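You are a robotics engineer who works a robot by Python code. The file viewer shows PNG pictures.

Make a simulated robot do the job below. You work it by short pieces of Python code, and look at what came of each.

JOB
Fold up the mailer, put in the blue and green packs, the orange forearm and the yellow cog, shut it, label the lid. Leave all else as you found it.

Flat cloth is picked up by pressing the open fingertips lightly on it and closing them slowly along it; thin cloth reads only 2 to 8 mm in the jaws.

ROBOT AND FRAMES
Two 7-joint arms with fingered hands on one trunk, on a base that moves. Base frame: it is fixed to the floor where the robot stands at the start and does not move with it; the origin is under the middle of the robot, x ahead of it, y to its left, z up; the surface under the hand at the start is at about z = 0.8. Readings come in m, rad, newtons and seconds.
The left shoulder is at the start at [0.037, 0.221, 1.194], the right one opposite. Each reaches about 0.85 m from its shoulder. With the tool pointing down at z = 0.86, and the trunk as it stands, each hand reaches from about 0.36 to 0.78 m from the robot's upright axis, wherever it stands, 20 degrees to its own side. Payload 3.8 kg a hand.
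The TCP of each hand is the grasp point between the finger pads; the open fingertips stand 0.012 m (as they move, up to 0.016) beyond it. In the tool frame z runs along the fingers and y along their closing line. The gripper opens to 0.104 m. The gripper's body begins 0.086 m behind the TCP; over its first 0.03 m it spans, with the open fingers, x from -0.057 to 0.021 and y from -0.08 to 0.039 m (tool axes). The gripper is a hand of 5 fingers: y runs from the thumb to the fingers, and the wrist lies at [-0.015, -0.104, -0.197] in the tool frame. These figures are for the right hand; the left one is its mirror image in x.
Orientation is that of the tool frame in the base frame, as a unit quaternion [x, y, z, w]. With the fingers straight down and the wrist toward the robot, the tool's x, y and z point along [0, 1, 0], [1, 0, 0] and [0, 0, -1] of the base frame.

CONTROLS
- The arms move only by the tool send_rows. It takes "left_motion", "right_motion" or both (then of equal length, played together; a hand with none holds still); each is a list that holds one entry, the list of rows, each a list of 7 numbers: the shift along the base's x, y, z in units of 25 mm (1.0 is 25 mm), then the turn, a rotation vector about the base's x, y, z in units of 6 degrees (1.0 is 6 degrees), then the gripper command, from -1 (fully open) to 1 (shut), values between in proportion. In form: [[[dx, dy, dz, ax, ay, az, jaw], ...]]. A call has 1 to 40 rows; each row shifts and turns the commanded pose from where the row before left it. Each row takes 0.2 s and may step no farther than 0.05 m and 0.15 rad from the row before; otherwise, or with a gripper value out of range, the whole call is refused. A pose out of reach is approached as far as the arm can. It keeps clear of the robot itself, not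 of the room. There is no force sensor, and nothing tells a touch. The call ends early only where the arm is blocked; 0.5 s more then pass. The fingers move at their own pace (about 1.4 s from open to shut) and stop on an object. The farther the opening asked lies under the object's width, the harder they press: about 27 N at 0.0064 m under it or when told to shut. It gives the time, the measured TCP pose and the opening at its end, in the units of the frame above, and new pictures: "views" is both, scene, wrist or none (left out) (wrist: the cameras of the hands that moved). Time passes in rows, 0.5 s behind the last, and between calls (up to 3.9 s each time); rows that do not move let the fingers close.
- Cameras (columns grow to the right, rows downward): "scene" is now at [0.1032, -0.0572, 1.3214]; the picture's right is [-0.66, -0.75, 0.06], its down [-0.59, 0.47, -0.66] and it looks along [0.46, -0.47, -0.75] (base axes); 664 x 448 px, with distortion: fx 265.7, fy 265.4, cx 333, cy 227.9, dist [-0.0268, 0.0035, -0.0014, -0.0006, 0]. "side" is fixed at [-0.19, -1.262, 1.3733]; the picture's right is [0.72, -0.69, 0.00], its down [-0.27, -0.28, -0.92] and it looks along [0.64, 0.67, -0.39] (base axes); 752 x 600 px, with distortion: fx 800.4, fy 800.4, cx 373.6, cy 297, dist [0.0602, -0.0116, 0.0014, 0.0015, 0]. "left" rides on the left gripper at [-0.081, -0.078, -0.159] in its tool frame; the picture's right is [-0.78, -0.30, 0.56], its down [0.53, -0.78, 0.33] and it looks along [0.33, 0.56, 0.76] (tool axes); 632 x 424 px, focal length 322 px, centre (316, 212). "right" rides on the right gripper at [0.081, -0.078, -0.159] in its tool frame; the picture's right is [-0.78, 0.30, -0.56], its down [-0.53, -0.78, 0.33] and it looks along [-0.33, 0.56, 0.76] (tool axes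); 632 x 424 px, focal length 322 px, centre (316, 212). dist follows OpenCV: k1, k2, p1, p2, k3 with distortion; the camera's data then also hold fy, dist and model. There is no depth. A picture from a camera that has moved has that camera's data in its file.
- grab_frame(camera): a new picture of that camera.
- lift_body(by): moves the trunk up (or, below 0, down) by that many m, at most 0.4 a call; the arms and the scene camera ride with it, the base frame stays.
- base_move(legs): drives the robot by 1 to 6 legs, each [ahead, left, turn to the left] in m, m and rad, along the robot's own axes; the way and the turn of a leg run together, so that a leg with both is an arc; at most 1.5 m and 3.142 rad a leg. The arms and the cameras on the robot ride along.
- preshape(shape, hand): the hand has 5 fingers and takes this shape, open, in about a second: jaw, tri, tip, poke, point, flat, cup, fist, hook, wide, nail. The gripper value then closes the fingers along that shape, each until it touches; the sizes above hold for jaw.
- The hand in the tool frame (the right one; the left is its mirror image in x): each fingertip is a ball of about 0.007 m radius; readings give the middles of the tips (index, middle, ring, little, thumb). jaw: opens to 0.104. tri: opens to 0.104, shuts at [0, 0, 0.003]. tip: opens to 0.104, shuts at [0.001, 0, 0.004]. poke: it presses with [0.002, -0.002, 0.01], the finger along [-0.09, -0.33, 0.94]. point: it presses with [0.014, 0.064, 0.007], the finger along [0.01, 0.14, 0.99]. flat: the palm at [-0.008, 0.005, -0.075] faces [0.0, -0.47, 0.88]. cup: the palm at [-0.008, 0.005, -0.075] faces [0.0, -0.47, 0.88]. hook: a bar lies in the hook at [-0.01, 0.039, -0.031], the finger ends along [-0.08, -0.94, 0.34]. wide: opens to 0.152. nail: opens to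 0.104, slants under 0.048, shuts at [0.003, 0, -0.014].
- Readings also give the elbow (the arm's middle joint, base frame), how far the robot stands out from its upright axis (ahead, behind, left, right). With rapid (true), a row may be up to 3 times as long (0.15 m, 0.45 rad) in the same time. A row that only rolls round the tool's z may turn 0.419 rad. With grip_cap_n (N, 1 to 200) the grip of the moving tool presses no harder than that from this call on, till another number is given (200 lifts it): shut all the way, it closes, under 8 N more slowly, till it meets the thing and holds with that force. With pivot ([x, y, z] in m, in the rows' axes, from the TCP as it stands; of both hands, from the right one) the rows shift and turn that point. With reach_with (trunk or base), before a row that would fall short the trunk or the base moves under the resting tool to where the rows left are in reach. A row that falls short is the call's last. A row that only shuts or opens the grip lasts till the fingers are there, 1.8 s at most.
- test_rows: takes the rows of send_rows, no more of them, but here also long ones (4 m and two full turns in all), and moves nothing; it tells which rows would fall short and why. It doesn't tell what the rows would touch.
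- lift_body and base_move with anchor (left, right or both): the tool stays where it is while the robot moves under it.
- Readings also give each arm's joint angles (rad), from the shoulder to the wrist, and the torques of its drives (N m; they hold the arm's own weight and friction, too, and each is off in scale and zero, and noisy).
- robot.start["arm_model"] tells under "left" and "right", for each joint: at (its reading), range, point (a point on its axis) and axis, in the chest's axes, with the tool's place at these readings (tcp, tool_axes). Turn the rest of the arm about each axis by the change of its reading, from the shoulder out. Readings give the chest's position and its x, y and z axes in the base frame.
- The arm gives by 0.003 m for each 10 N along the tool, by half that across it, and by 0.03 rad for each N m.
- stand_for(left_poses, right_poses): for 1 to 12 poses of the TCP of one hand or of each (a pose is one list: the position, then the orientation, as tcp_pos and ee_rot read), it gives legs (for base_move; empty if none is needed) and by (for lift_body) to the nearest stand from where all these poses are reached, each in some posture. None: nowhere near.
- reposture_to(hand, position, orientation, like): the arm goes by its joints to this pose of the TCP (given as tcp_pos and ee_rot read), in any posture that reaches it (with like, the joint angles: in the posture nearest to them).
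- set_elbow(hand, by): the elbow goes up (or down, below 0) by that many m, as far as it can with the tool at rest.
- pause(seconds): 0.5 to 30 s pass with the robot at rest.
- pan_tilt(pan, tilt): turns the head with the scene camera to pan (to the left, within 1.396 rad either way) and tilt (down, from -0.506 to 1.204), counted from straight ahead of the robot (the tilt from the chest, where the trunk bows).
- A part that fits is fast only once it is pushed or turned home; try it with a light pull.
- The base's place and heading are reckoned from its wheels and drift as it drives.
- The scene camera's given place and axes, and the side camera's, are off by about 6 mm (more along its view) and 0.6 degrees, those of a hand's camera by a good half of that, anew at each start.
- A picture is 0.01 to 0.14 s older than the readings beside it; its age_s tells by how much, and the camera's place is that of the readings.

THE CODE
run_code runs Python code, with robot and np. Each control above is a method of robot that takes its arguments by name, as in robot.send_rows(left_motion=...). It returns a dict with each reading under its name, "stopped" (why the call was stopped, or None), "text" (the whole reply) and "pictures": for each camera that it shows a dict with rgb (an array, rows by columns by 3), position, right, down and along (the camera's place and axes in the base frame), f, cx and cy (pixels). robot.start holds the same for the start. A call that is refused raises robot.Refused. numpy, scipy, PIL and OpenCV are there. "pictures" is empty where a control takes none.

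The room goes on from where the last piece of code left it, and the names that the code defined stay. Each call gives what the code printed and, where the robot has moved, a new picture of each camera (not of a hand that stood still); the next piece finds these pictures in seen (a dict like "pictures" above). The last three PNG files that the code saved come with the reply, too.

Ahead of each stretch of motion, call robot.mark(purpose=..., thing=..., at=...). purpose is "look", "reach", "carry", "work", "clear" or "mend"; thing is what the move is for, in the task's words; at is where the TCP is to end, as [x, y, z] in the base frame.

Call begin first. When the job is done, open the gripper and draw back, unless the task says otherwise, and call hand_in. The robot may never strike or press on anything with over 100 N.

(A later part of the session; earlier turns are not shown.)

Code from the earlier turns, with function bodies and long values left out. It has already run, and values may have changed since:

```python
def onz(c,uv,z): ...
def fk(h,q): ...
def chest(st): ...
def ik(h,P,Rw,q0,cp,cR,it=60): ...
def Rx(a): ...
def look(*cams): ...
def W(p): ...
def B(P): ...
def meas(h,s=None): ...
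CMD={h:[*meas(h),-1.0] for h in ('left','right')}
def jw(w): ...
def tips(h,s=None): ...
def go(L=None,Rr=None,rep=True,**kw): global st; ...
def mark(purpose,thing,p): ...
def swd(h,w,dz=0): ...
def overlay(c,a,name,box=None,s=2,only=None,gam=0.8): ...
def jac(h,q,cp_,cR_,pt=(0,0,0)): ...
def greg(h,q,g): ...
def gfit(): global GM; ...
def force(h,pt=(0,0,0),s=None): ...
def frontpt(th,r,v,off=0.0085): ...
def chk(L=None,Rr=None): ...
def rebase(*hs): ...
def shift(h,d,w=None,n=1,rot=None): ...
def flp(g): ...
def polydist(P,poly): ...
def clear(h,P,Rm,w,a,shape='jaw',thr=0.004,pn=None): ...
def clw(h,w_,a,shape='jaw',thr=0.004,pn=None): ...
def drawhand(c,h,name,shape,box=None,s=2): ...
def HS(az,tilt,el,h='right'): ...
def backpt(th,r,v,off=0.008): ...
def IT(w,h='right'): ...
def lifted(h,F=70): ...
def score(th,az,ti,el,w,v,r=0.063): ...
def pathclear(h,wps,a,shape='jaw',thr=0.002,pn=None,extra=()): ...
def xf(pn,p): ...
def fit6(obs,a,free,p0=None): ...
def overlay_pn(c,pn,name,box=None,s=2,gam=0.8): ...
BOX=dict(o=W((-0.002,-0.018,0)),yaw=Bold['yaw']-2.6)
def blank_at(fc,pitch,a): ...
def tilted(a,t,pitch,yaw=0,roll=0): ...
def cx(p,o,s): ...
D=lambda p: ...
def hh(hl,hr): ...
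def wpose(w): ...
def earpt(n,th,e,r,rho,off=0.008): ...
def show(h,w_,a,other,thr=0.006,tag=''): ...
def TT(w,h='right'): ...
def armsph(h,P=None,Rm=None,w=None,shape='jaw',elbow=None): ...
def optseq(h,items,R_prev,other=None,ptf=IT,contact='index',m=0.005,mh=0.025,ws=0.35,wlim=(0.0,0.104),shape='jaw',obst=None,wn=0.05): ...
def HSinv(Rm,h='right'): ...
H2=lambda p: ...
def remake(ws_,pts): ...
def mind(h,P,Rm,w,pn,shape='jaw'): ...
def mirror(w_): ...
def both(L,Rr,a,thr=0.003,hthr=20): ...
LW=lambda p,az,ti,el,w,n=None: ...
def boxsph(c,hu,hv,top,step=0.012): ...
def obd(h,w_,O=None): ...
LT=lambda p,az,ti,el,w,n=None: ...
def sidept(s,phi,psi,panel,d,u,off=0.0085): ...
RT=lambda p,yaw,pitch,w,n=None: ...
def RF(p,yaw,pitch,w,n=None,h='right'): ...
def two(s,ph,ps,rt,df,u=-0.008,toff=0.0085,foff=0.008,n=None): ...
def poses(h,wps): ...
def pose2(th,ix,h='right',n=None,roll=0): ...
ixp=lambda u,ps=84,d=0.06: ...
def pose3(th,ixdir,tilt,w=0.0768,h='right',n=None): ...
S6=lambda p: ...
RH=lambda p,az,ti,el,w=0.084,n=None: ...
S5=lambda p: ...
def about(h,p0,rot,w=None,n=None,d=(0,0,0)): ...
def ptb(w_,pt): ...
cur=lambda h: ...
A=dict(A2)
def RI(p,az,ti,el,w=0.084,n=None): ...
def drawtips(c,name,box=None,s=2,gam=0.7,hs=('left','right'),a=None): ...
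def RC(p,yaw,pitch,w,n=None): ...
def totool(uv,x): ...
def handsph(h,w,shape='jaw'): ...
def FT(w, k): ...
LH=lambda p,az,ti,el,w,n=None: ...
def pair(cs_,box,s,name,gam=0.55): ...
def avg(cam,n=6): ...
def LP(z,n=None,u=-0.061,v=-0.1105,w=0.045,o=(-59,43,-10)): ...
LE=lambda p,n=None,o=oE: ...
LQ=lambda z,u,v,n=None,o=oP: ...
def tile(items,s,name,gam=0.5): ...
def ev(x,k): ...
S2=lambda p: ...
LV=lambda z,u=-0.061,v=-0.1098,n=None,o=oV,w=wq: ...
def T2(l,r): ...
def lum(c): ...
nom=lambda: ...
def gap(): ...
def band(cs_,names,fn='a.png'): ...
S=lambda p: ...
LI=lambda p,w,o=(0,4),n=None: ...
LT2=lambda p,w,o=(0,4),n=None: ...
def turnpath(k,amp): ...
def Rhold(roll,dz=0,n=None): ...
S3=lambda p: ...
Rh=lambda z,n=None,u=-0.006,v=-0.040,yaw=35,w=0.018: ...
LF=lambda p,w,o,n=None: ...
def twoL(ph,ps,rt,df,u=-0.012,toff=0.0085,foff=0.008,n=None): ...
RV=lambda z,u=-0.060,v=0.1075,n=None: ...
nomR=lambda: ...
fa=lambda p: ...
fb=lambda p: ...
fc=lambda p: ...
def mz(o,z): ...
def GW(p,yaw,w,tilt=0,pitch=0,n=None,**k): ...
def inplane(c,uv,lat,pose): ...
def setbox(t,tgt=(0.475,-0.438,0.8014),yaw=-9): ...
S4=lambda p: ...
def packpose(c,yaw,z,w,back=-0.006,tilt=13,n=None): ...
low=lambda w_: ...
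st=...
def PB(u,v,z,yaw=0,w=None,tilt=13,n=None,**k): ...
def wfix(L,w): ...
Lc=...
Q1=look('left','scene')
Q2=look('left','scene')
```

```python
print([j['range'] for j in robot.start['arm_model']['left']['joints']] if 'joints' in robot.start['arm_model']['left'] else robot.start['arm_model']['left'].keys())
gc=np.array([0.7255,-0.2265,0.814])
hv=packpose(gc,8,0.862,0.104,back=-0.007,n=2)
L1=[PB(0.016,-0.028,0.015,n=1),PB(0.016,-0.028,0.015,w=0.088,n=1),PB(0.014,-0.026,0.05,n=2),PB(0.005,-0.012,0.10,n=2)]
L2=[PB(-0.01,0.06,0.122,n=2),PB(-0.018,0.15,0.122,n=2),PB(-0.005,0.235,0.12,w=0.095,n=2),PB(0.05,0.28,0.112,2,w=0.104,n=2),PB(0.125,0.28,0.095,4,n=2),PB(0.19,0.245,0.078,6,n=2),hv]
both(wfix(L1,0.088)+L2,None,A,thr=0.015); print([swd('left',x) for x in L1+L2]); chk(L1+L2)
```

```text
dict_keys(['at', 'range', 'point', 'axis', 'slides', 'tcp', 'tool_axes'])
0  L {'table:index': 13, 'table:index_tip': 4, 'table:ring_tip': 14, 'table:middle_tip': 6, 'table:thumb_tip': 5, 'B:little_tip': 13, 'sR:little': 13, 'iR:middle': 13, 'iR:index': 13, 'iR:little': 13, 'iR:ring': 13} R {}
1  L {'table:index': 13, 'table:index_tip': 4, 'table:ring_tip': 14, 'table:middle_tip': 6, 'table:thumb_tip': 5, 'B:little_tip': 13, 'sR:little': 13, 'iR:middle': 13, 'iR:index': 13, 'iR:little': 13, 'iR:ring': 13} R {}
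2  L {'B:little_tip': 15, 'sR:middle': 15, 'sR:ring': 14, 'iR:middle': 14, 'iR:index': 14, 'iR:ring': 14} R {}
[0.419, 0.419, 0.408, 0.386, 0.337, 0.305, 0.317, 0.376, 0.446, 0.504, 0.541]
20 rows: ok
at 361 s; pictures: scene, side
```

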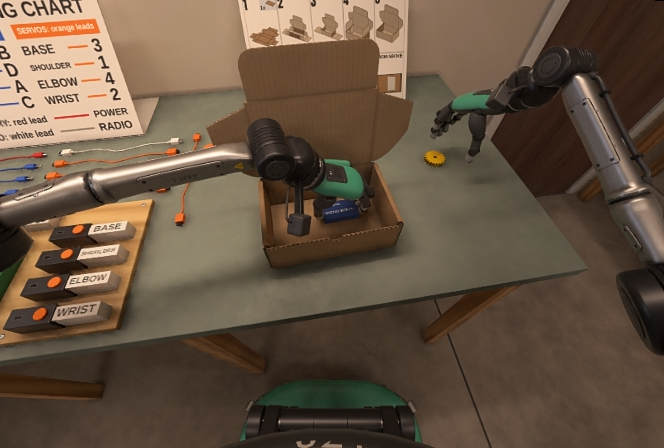

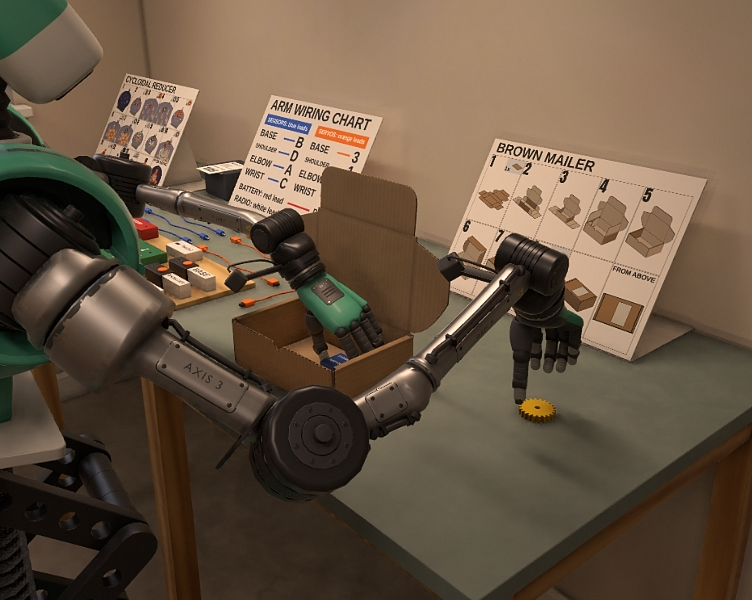

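```python
mark('clear','blue pack',L1[-1]); go(L1,None,rep=False)
mark('reach','green pack',hv); go(L2,None)
Q3={n:avg(n,3) for n in ('left','scene')}
drawtips(Q3['left'],'a.png',s=2,hs=('left',))
overlay(Q3['scene'],A,'b.png',box=(190,90,430,290),s=5)
print(robot.start['arm_model']['left']['range'])
```

```text
left tcp [0.2289 0.2102 0.0605] err mm [-0.4  1.  -0.1] deg 0.3 w 0.1027 
   index [0.2305 0.1513 0.0561] thumb [0.2221 0.2696 0.0596] elbow [-0.11  0.45  0.27] 
   q [1.417, 0.878, -1.281, 1.23, -1.339, 1.012, 2.039] tau [15.38, 2.99, 8.05, 2.14, 0.44, -0.48, 0.3]
[[-1.15192, 2.96706], [-0.40143, 2.56563], [-2.56563, 2.56563], [0.03491, 2.51327], [-2.86234, 2.86234], [-2.00713, 2.00713], [-3.00197, 3.00197]]
at 366 s; pictures: scene, left, side, a.png, b.png
```

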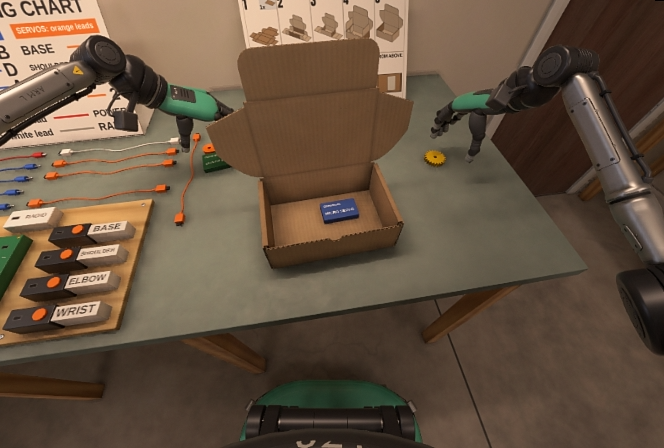

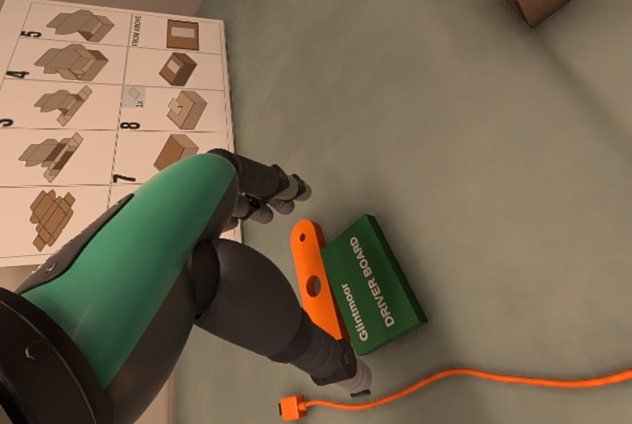

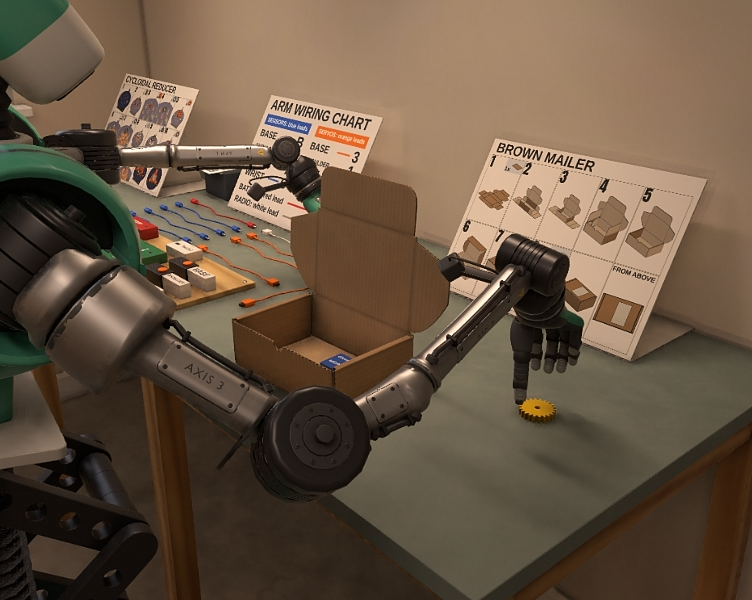

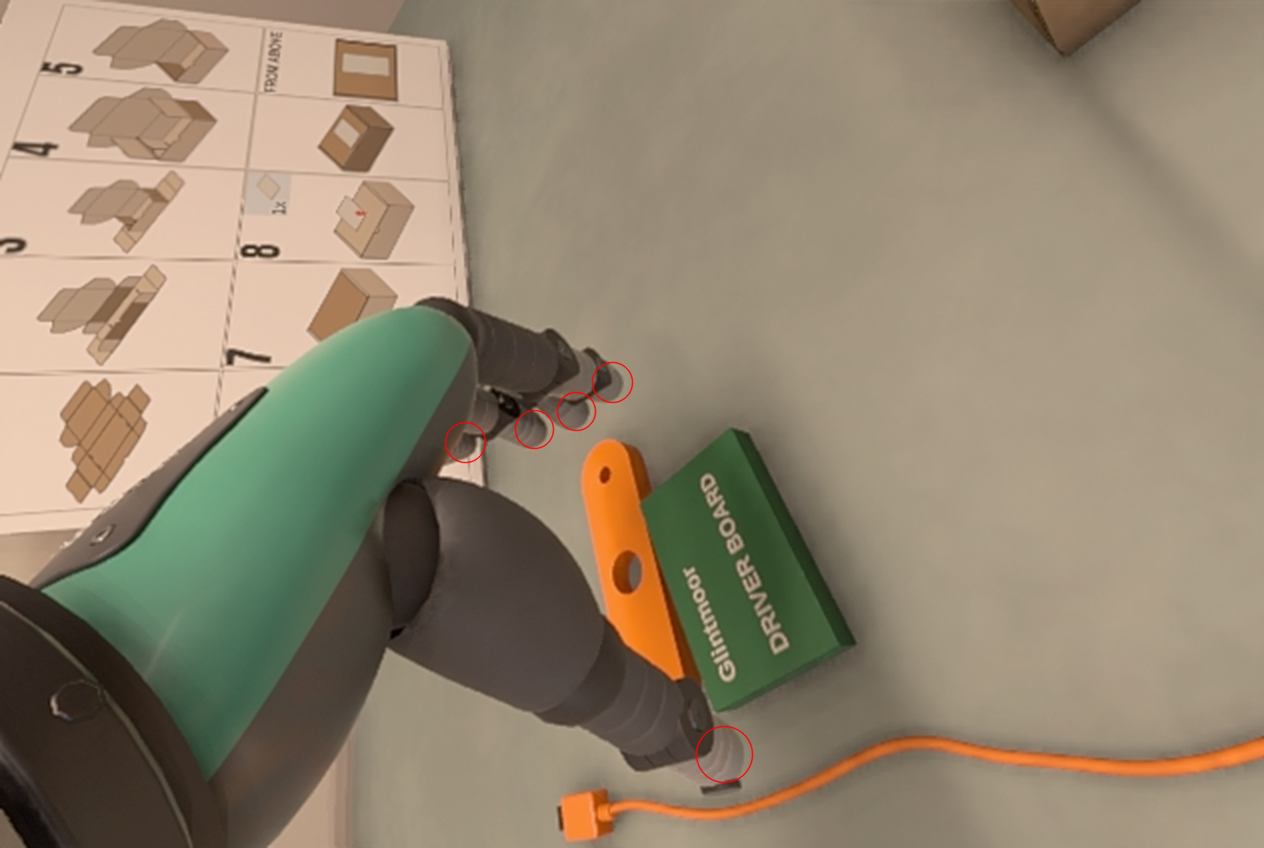

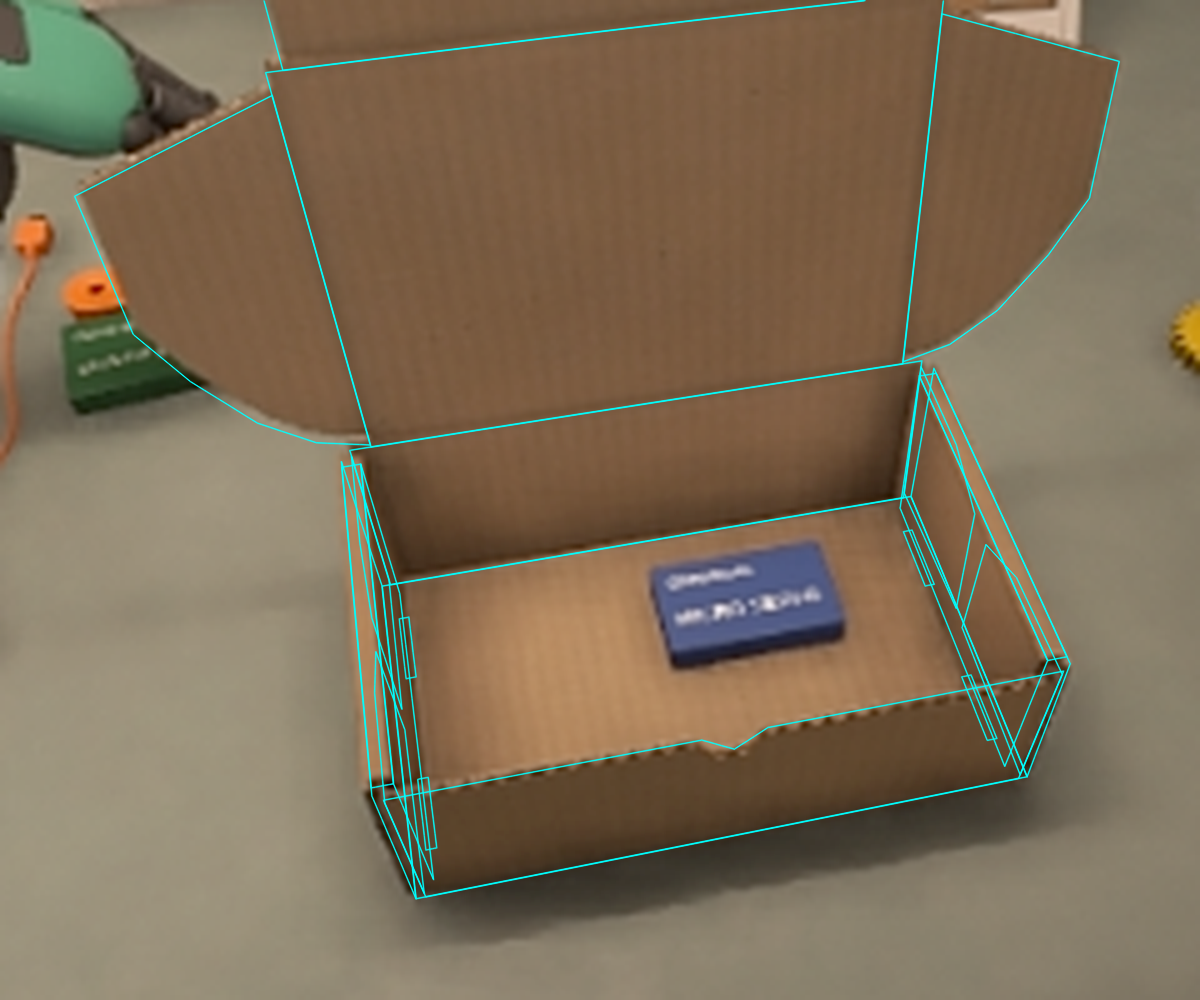

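```python
cl=Q3['left']; cs=Q3['scene']
def quad(P): print(P.round(4), P.mean(0).round(4), [float(np.linalg.norm(P[i]-P[(i+1)%4]).round(4)) for i in range(4)], [float(np.degrees(np.arctan2(*(P[(i+1)%4]-P[i])[[1,0]])).round(1)) for i in range(4)])
gp=np.array([onz(cl,cx(p,(0,0),2),0.8139) for p in [(733,428),(839,646),(717,712),(641,503)]]); quad(gp)
print('forearm holes',[onz(cl,cx(p,(0,0),2),0.8124).round(4) for p in [(604.5,474),(626.5,571)]], onz(cs,cx((96,289),(190,90),5),0.8124).round(4))
bq=B(np.array([onz(cs,cx(p,(190,90),5),0.8189) for p in [(650,566),(818,541),(845,622),(668,651)]])); quad(bq)
```

```text
[[ 0.7071 -0.2689  0.8139]
 [ 0.6961 -0.1877  0.8139]
 [ 0.7473 -0.1802  0.8139]
 [ 0.7588 -0.2621  0.8139]] [ 0.7273 -0.2247  0.8139] [0.082, 0.0518, 0.0827, 0.0522] [97.7, 8.4, -82.0, -172.5]
forearm holes [array([ 0.777 , -0.2844,  0.8124]), array([ 0.7762, -0.2398,  0.8124])] [ 0.7744 -0.1976  0.8124]
[[ 0.0462  0.006   0.0175]
 [ 0.0441 -0.0647  0.0175]
 [ 0.0009 -0.0641  0.0175]
 [ 0.0023  0.0075  0.0175]] [ 0.0234 -0.0288  0.0175] [0.0708, 0.0432, 0.0716, 0.0439] [-91.7, 179.2, 88.8, -1.9]
at 366 s; pictures: none, as the robot has not moved
```

```python
gc=np.array([0.7270,-0.2252,0.814])
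for tl in (13,10,7):
    for yw in (0,5):
        e=PB(-0.036,-0.018,0.015,yw,w=0.096,tilt=tl); show('left',e,A,wpose(dict(P=CMD['right'][0],R=CMD['right'][1],pt=np.zeros(3),j=CMD['right'][2])),thr=0.014,tag=str((tl,yw)))
TL=10
g=packpose(gc,8,0.8138,0.102,back=-0.006,tilt=TL); g['v']=0.02
g2=packpose(gc,8,0.8138,0.072,back=-0.006,tilt=TL,n=1)
P_=lambda *a,**k:PB(*a,tilt=TL,**k)
Lc=[P_(0.222,0.218,0.04,6,n=2),P_(0.175,0.248,0.072,5,n=2),P_(0.11,0.272,0.10,4,n=2),P_(0.04,0.268,0.118,2,n=2),P_(-0.008,0.215,0.125,0,n=2),P_(-0.02,0.13,0.125,0,n=2),P_(-0.024,0.05,0.122,n=2),P_(-0.028,-0.008,0.10,n=2),P_(-0.033,-0.018,0.055,n=2),P_(-0.036,-0.018,0.028,n=2),P_(-0.036,-0.018,0.0148,n=1)]
both([g,g2]+wfix(Lc,0.08),None,A,thr=0.013); chk([g,g2]+Lc)
```

```text
(13, 0) [-0.036 -0.018  0.015] 0.372 (195, 'little', 'cam') {'table:thumb_tip': 5, 'table:index': 13, 'table:index_tip': 4, 'table:middle_tip': 7, 'F:palm0': 10, 'F:index': 5, 'F:thumb': 5}
(13, 5) [-0.036 -0.018  0.015] 0.367 (198, 'little', 'cam') {'table:thumb_tip': 5, 'table:index': 13, 'table:index_tip': 4, 'table:middle_tip': 7, 'F:palm0': 11, 'F:index': 8, 'F:thumb': 2}
(10, 0) [-0.036 -0.018  0.015] 0.38 (196, 'little', 'cam') {'table:index': 14, 'table:index_tip': 4, 'table:ring_tip': 13, 'table:middle_tip': 6, 'table:thumb_tip': 5, 'F:palm0': 14, 'F:index': 8, 'F:thumb': 8}
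(10, 5) [-0.036 -0.018  0.015] 0.374 (199, 'little', 'cam') {'table:index': 14, 'table:index_tip': 4, 'table:ring_tip': 13, 'table:middle_tip': 6, 'table:thumb_tip': 5, 'F:index': 12, 'F:thumb': 5}
(7, 0) [-0.036 -0.018  0.015] 0.387 (198, 'little', 'cam') {'table:ring_tip': 11, 'table:middle_tip': 5, 'table:index_tip': 4, 'table:thumb_tip': 5, 'F:index': 12, 'F:thumb': 12}
(7, 5) [-0.036 -0.018  0.015] 0.381 (200, 'little', 'cam') {'table:ring_tip': 11, 'table:middle_tip': 5, 'table:index_tip': 4, 'table:thumb_tip': 5, 'F:thumb': 9}
2  L {'table:index': 11, 'table:index_tip': 1, 'table:ring_tip': 10, 'table:middle_tip': 3, 'table:thumb_tip': 3} R {}
3  L {'table:index': 10, 'table:index_tip': 1, 'table:ring_tip': 10, 'table:middle_tip': 3, 'table:middle': 12, 'table:thumb': 13, 'table:thumb_tip': 3} R {}
23  L {'F:index': 12} R {}
24  L {'table:index': 13, 'table:index_tip': 4, 'table:ring_tip': 12, 'table:middle_tip': 6, 'table:thumb_tip': 5, 'F:index': 9, 'F:thumb': 8} R {}
25 rows: ok
at 366 s; pictures: scene, side
```

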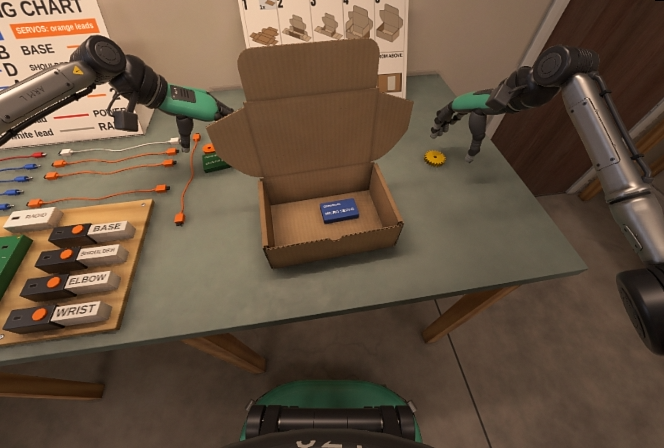

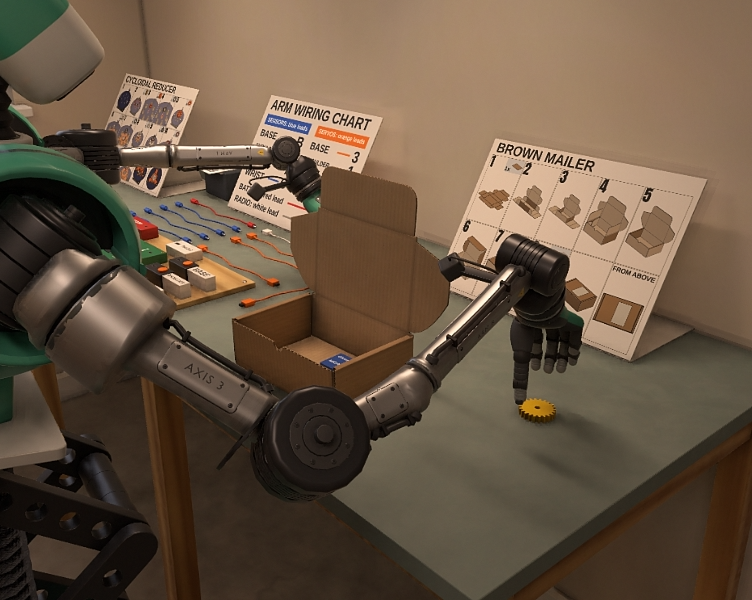

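```python
print([onz(cl,cx(p,(0,0),2),0.803).round(3)[:2] for p in [(700,815),(760,808),(820,777),(880,748),(930,742),(1000,750)]])
print(W(ptb(g,(0,-0.059,0.002))), W(ptb(g,(0.028,0.06,0))), W(ptb(g,(0.043,0.057,-0.019))))
```

```text
[array([ 0.775, -0.151]), array([ 0.749, -0.15 ]), array([ 0.723, -0.155]), array([ 0.7  , -0.159]), array([ 0.685, -0.158]), array([ 0.668, -0.153])]
[ 0.7132 -0.1675  0.8118] [ 0.7567 -0.2816  0.8187] [ 0.7676 -0.2771  0.84  ]
at 366 s; pictures: none, as the robot has not moved
```

```python
g0=packpose(gc,8,0.84,0.097,back=-0.006,tilt=TL,n=2)
g=packpose(gc,8,0.8138,0.097,back=-0.006,tilt=TL,n=2)
mark('reach','green pack',g)
go([g0,g,1,g2],None,grip_cap_n=12)
print(st['left_fingertips'])
zg=tips('left'); Pg=B(meas('left')[0])
if 0.074<st['left_grip_width']<0.085:
    mark('carry','green pack',Lc[-1]); go(Lc[:2],None)
Q4=look('left','scene')
```

```text
left tcp [0.2298 0.211  0.0118] err mm [-2.   0.5 -0.6] deg 0.1 w 0.0904 
   index [0.2311 0.1615 0.0058] thumb [0.2246 0.2565 0.0078] elbow [-0.1   0.44  0.25] 
   q [1.347, 0.808, -1.278, 1.098, -1.293, 0.997, 1.943] tau [15.07, 2.77, 7.08, 2.0, 0.42, -0.33, 0.13]
[[-0.0057, 0.0493, 0.005], [0.0105, 0.0471, 0.0039], [0.0276, 0.0447, 0.0005], [0.0433, 0.0483, -0.0146], [-0.0003, -0.0457, 0.0041]]
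at 369 s; pictures: scene, left, side
```

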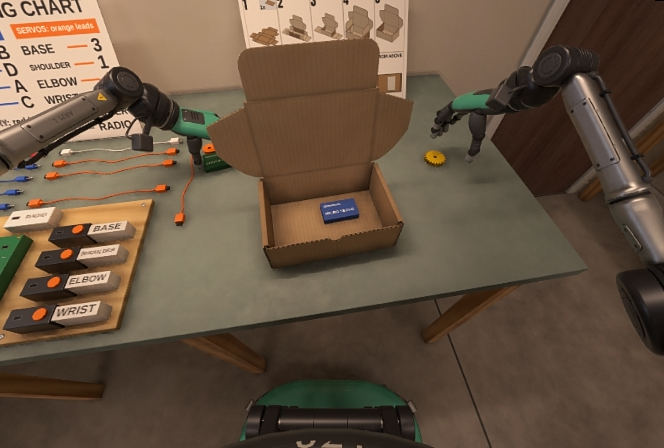

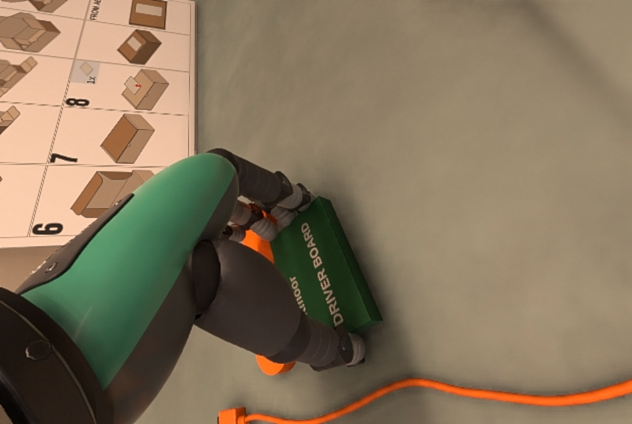

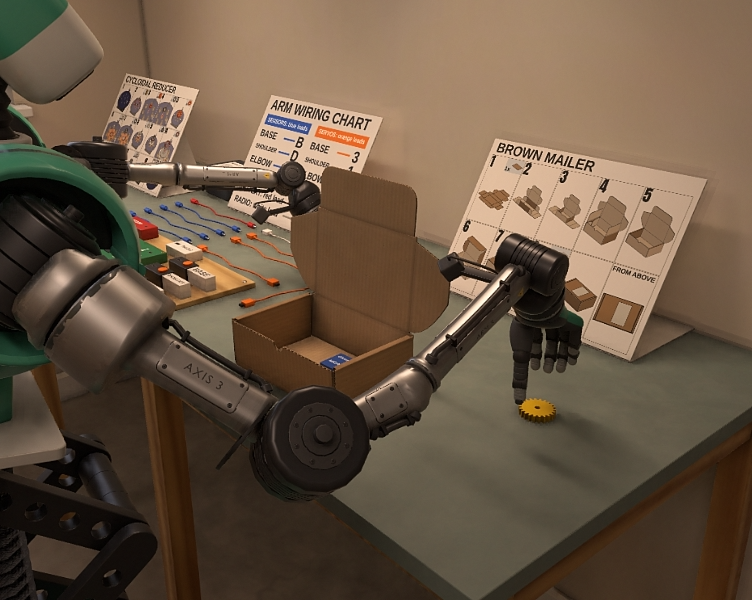

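```python
s_=robot.grab_frame(camera='left'); print(s_['text'][:900])
c=avg('left',3); drawtips(c,'a.png',box=(200,150,440,400),s=4,hs=('left',))
```

```text
taken
at 369 s; pictures: a.png
```

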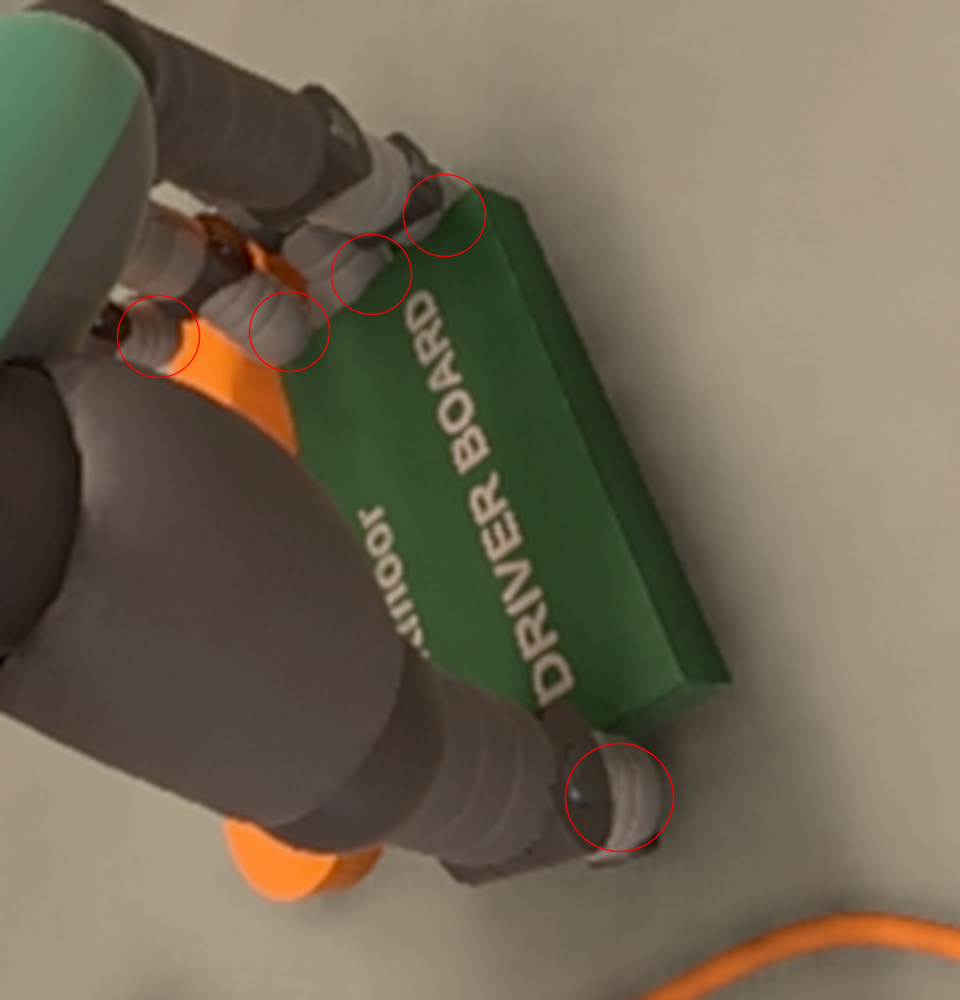

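```python
mark('carry','green pack',Lc[-1]); go(Lc[:2],None); print(st['left_fingertips'])
Q4=look('left','scene')
```

```text
left tcp [0.1756 0.2482 0.0699] err mm [ 0.6  0.2 -2.1] deg 0.4 w 0.0886 
   index [0.1754 0.1987 0.0638] thumb [0.1719 0.2938 0.066 ] elbow [-0.14  0.5   0.28] 
   q [1.367, 1.086, -1.244, 1.463, -1.278, 1.058, 2.051] tau [14.04, 3.25, 8.53, 1.32, 0.64, -0.37, 0.17]
[[-0.0057, 0.0493, 0.005], [0.0105, 0.0471, 0.0039], [0.0273, 0.0445, 0.0007], [0.0426, 0.0472, -0.0141], [-0.0003, -0.0457, 0.0041]]
at 370 s; pictures: scene, left, side
```

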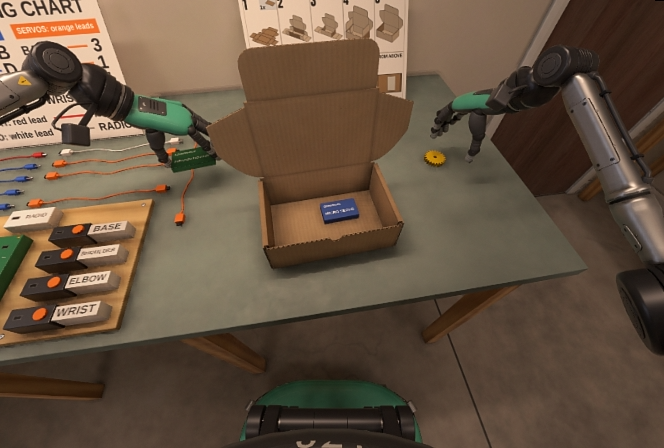

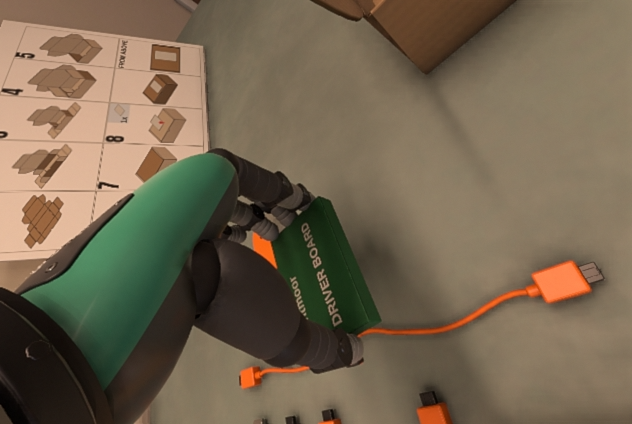

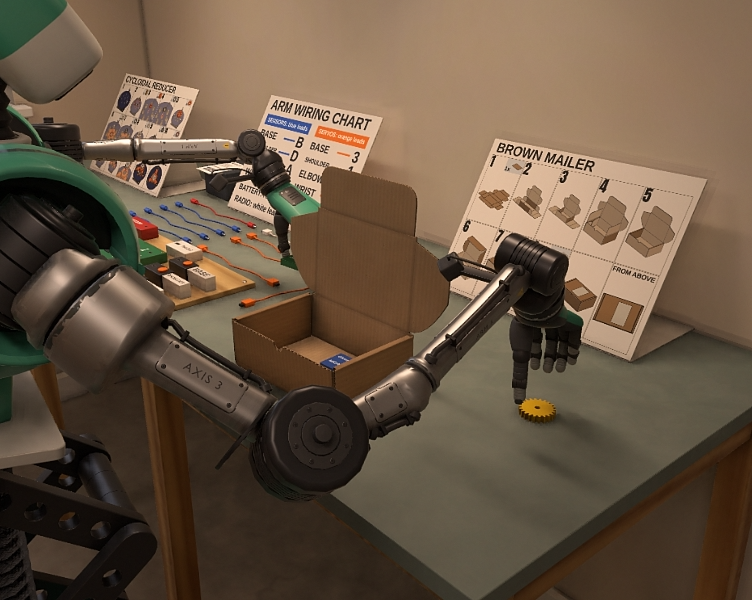

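```python
Lc[-2]=P_(-0.0372,-0.018,0.028,n=2); Lc[-1]=P_(-0.0372,-0.018,0.0152,n=1)
go(Lc[2:],None)
print(force('left'))
Q5=look('left','scene')
overlay(Q5['scene'],A,'a.png',box=(190,90,430,290),s=5)
```

```text
left tcp [-0.0376 -0.0183  0.0149] err mm [-0.4 -0.3 -0.3] deg 0.4 w 0.0887 
   index [-0.0424 -0.0677  0.0094] thumb [-0.037   0.0273  0.0105] elbow [-0.12  0.41  0.18] 
   q [1.025, 0.66, -1.187, 2.025, -2.166, 1.052, 2.965] tau [10.14, 1.57, 6.38, 3.11, -0.15, -0.39, 0.25]
(array([-0.6, -0.3,  3.6]), array([-0.74, -0.02,  0.4 ,  0.15, -0.08,  0.01,  0.11]))
at 374 s; pictures: scene, left, side, a.png
```

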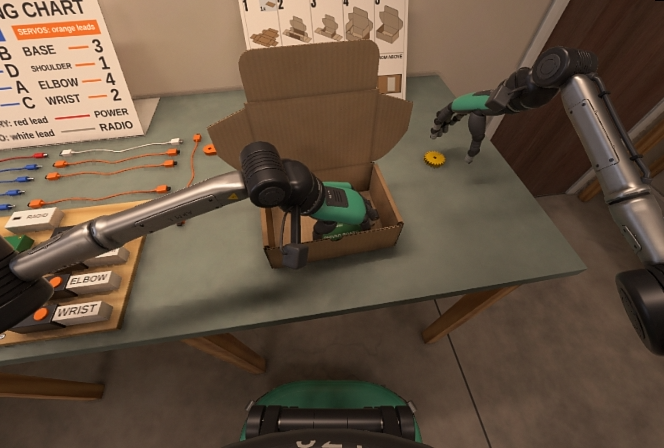

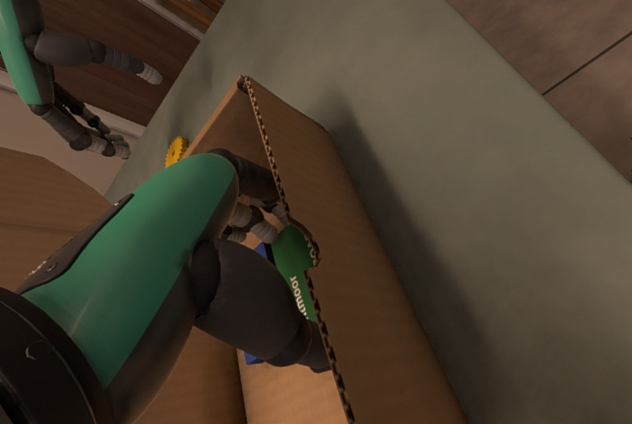

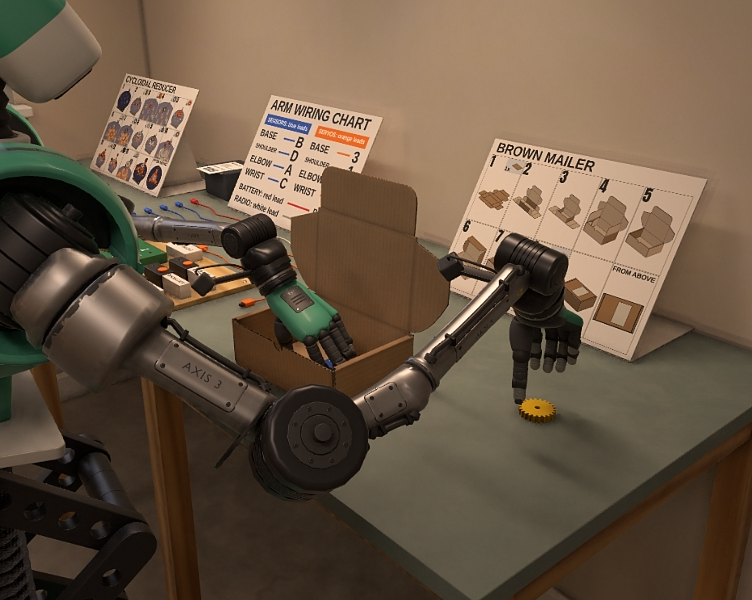

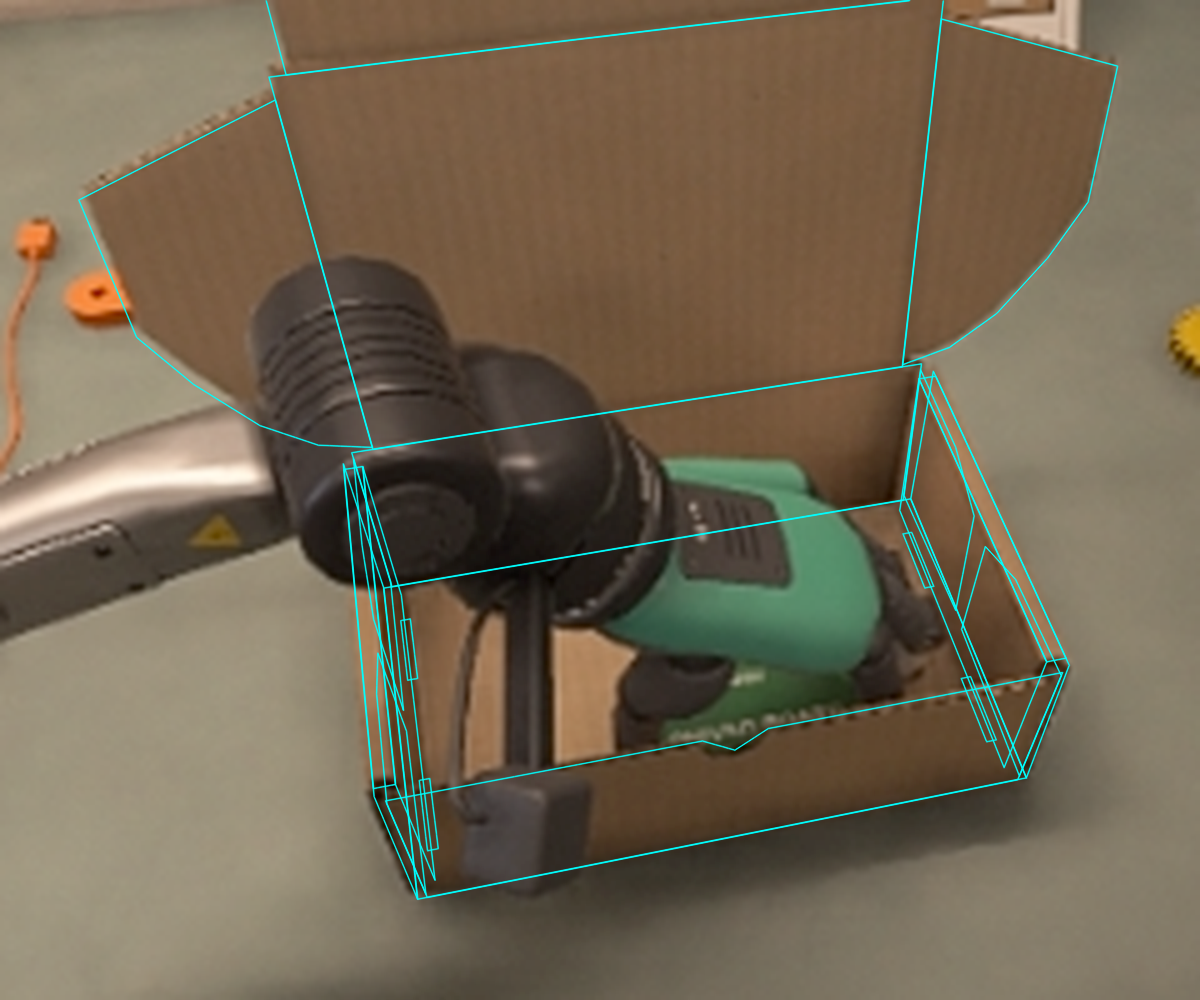

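```python
fc=np.array([0.7762,-0.2402,0.8124])
def PY(u,v,z,yaw,pitch=0,w=None,tilt=0,n=None):
    return GW(W([u,v,z]),yaw+BOX['yaw'],w,tilt=tilt,pitch=pitch,n=n)
L1=[P_(-0.0372,-0.018,0.0152,w=0.103,n=1),P_(-0.033,-0.017,0.05,n=2),P_(-0.026,-0.006,0.10,n=2)]
hv=GW([fc[0]-0.004,fc[1]-0.004,0.866],1,0.06,n=2)
L2=[PY(-0.02,0.065,0.122,-88,w=0.1,tilt=9,n=2),PY(-0.016,0.15,0.122,-80,w=0.09,tilt=8,n=2),PY(0.0,0.235,0.12,-66,w=0.08,tilt=6,n=2),PY(0.06,0.28,0.112,-50,w=0.07,tilt=4,n=2),PY(0.14,0.28,0.10,-34,w=0.06,tilt=2,n=2),PY(0.22,0.245,0.085,-17,n=2),hv]
both(L1+L2,None,A,thr=0.015); print([swd('left',x) for x in L1+L2]); chk(L1+L2)
```

```text
0  L {'table:index': 14, 'table:index_tip': 4, 'table:ring_tip': 13, 'table:middle_tip': 6, 'table:thumb_tip': 6, 'F:palm0': 13, 'F:index': 7, 'F:thumb': 7} R {}
1  L {'F:index': 13} R {}
[0.381, 0.374, 0.366, 0.337, 0.307, 0.304, 0.35, 0.412, 0.477, 0.541]
21 rows: left hand would fall short: row 17, 18, 19, 20, 21 (row 17: joint 2, 7 at its end (1 is at the shoulder); short by 0.019 m and 0.07 rad; another posture of the arm reaches the last pose; with reach_with the robot looks for a place from which the rows are in reach)
left
at 374 s; pictures: scene, side
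```

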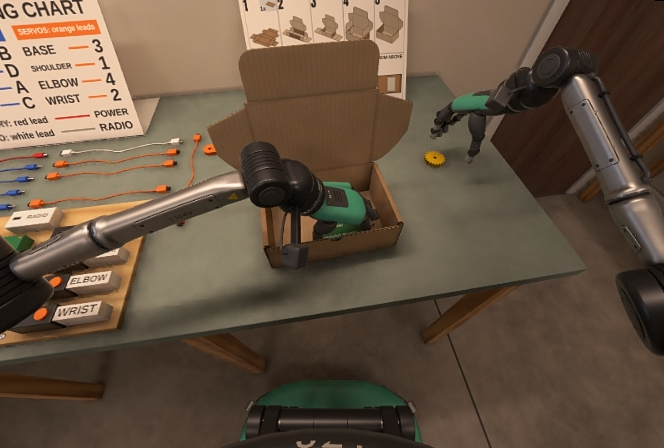

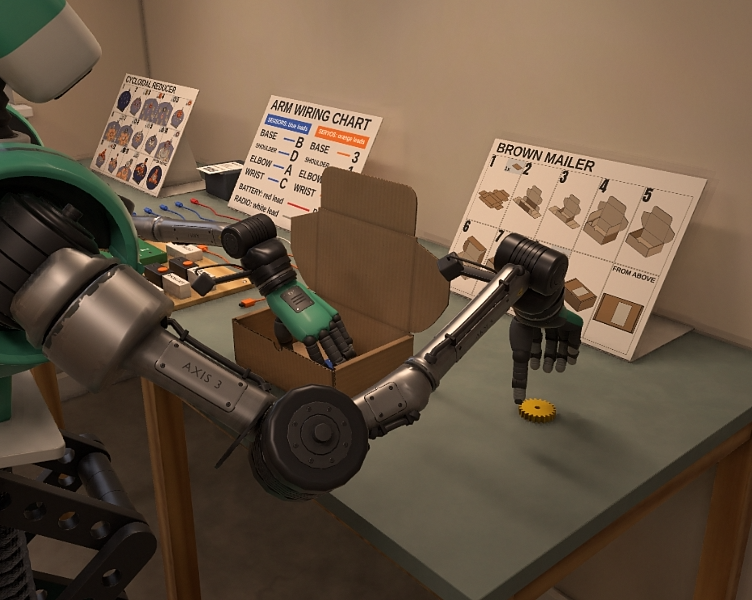

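```python
def mk(yaws,ps=None):
    pts=[(-0.02,0.065,0.122),(-0.016,0.15,0.122),(0.0,0.235,0.12),(0.06,0.28,0.112),(0.14,0.28,0.10),(0.22,0.245,0.085)]
    return [PY(*p,y,pitch=0 if ps is None else ps[i],w=w,tilt=t,n=2) for i,(p,y,w,t) in enumerate(zip(pts,yaws,(0.1,0.09,0.08,0.07,0.06,0.06),(9,8,6,4,2,0)))]+[hv]
for yaws in [(-90,-90,-85,-68,-50,-25),(-90,-90,-90,-80,-55,-28),(-76,-60,-45,-32,-20,-10),(-80,-70,-60,-50,-35,-17)]:
    L2=mk(yaws); print(yaws,[swd('left',x) for x in L2]); chk(L1+L2)
```

```text
(-90, -90, -85, -68, -50, -25) [0.34, 0.325, 0.338, 0.381, 0.435, 0.484, 0.541]
23 rows: left hand would fall short: row 21, 22, 23 (row 21: joint 5, 7 at its end (1 is at the shoulder); short by 0.004 m and 0.035 rad; another posture of the arm reaches the last pose; with reach_with the robot looks for a place from which the rows are in reach)
left 
(-90, -90, -90, -80, -55, -28) [0.34, 0.325, 0.347, 0.402, 0.444, 0.487, 0.541]
24 rows: left hand would fall short: row 22, 23, 24 (row 22: joint 5, 7 at its end (1 is at the shoulder); short by 0.011 m and 0.07 rad; another posture of the arm reaches the last pose; with reach_with the robot looks for a place from which the rows are in reach)
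left 
(-76, -60, -45, -32, -20, -10) [0.32, 0.279, 0.273, 0.325, 0.397, 0.473, 0.541]
19 rows: left hand would fall short: row 16, 17, 18, 19 (row 16: joint 5, 7 at its end (1 is at the shoulder); short by 0.009 m and 0.017 rad; another posture of the arm reaches the last pose; with reach_with the robot looks for a place from which the rows are in reach)
left 
(-80, -70, -60, -50, -35, -17) [0.325, 0.292, 0.294, 0.35, 0.413, 0.477, 0.541]
21 rows: left hand would fall short: row 19, 20, 21 (row 19: joint 5, 7 at its end (1 is at the shoulder); short by 0.029 m and 0.105 rad; another posture of the arm reaches the last pose; with reach_with the robot looks for a place from which the rows are in reach)
left
at 374 s; pictures: scene, side
```

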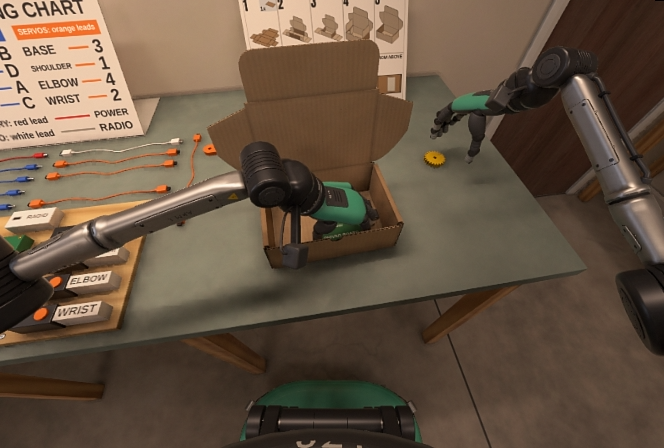

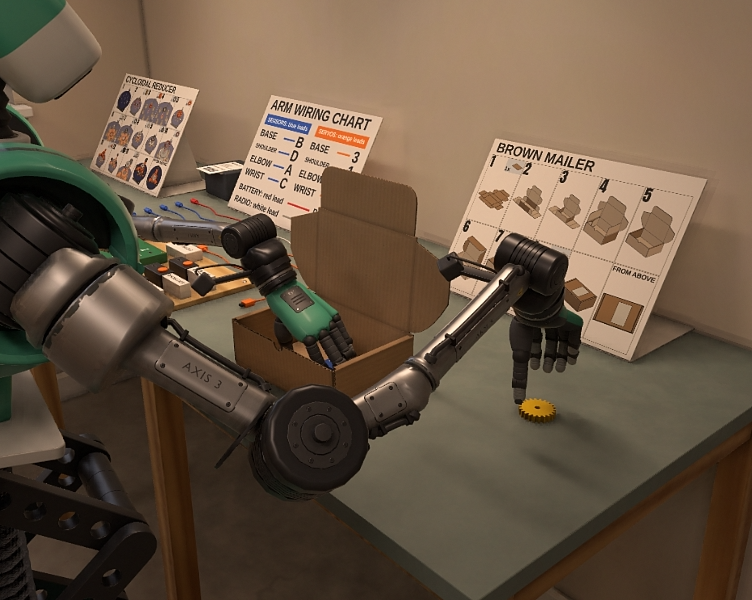

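```python
def trace(h,L,every=2,q0=None):
    cp_,cR_=chest(st); q=np.array(q0 if q0 is not None else st[h+'_joint angles'])
    for i,(P,Rm,j) in enumerate(poses(h,L)):
        q,e=ik(h,P,Rm,q,cp_,cR_)
        if i%every==0: print(i,q.round(2),round(e,4),'elbow',(cp_+cR_@fk(h,q)[2][3]).round(2))
    print('end',q.round(2),round(e,4)); return q
L2=mk((-88,-80,-66,-50,-34,-17)); trace('left',L1+L2)
cp_,cR_=chest(st); rng=np.random.default_rng(0); sol=[]
for k in range(60):
    q,e=ik('left',*wpose(hv)[:2],np.r_[rng.uniform(0.5,1.8),rng.uniform(0,1.2),rng.uniform(-1.8,0),1.2,rng.uniform(-2.8,2.8),rng.uniform(-2,2),rng.uniform(-3,3)],cp_,cR_)
    if e<1e-3: sol.append(q)
sol=np.array(sol); print(sol[np.argsort(sol[:,5])][::4].round(2))
```

```text
0 [ 1.01  0.65 -1.17  2.02 -2.17  1.07  2.96] 0.0001 elbow [ 0.36 -0.04  0.98]
2 [ 1.04  0.64 -1.1   2.05 -2.12  1.16  2.96] 0.0 elbow [ 0.37 -0.04  0.98]
4 [ 1.11  0.65 -1.02  2.08 -2.01  1.25  2.96] 0.0 elbow [ 0.38 -0.04  1.  ]
6 [ 1.06  0.88 -0.89  2.2  -1.84  1.25  2.9 ] 0.0 elbow [0.35 0.02 1.02]
8 [ 0.93  1.22 -0.75  2.31 -1.71  1.11  2.88] 0.0001 elbow [0.29 0.09 1.06]
10 [ 0.79  1.6  -0.68  2.32 -1.54  0.87  2.89] 0.0 elbow [0.22 0.13 1.14]
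12 [ 0.72  1.58 -0.62  2.12 -1.54  0.86  2.96] 0.0092 elbow [0.23 0.13 1.13]
14 [ 0.53  0.59  0.06  1.89 -2.37  1.59  2.96] 0.0 elbow [ 0.28 -0.01  0.91]
16 [ 0.69  0.3   0.08  1.7  -2.74  1.61  2.96] 0.0 elbow [ 0.32 -0.1   0.9 ]
18 [ 0.82  0.21  0.1   1.46 -2.82  1.49  2.96] 0.0307 elbow [ 0.34 -0.13  0.92]
20 [ 0.96  0.17  0.09  1.16 -2.82  1.32  2.96] 0.0698 elbow [ 0.37 -0.14  0.95]
end [ 0.96  0.17  0.09  1.16 -2.82  1.32  2.96] 0.0698
[[ 0.95  0.14 -0.1   1.24  0.02 -1.39  0.25]
 [ 0.98 -0.16  0.29  1.24 -0.34 -1.35 -0.02]
 [ 1.14  0.54 -0.75  1.24  0.54 -1.28  0.64]
 [ 1.34  0.66 -1.13  1.24  0.78 -1.17  0.79]
 [ 1.42  0.69 -1.26  1.24  0.84 -1.13  0.84]
 [ 1.71  0.7  -1.75  1.24  1.09 -0.96  0.97]
 [ 2.09  0.53 -2.43  1.24  1.5  -0.66  1.09]
 [ 2.12  0.48 -2.51  1.24  1.57 -0.61  1.09]
 [ 1.87  0.66 -2.01  1.24 -1.91  0.86 -2.12]
 [ 1.56  0.71 -1.49  1.24 -2.18  1.05 -2.24]
 [ 1.21  0.59 -0.88  1.24 -2.51  1.25 -2.45]
 [ 1.07 -0.35  0.59  1.24  2.56  1.27  2.95]]
at 374 s; pictures: none, as the robot has not moved
```

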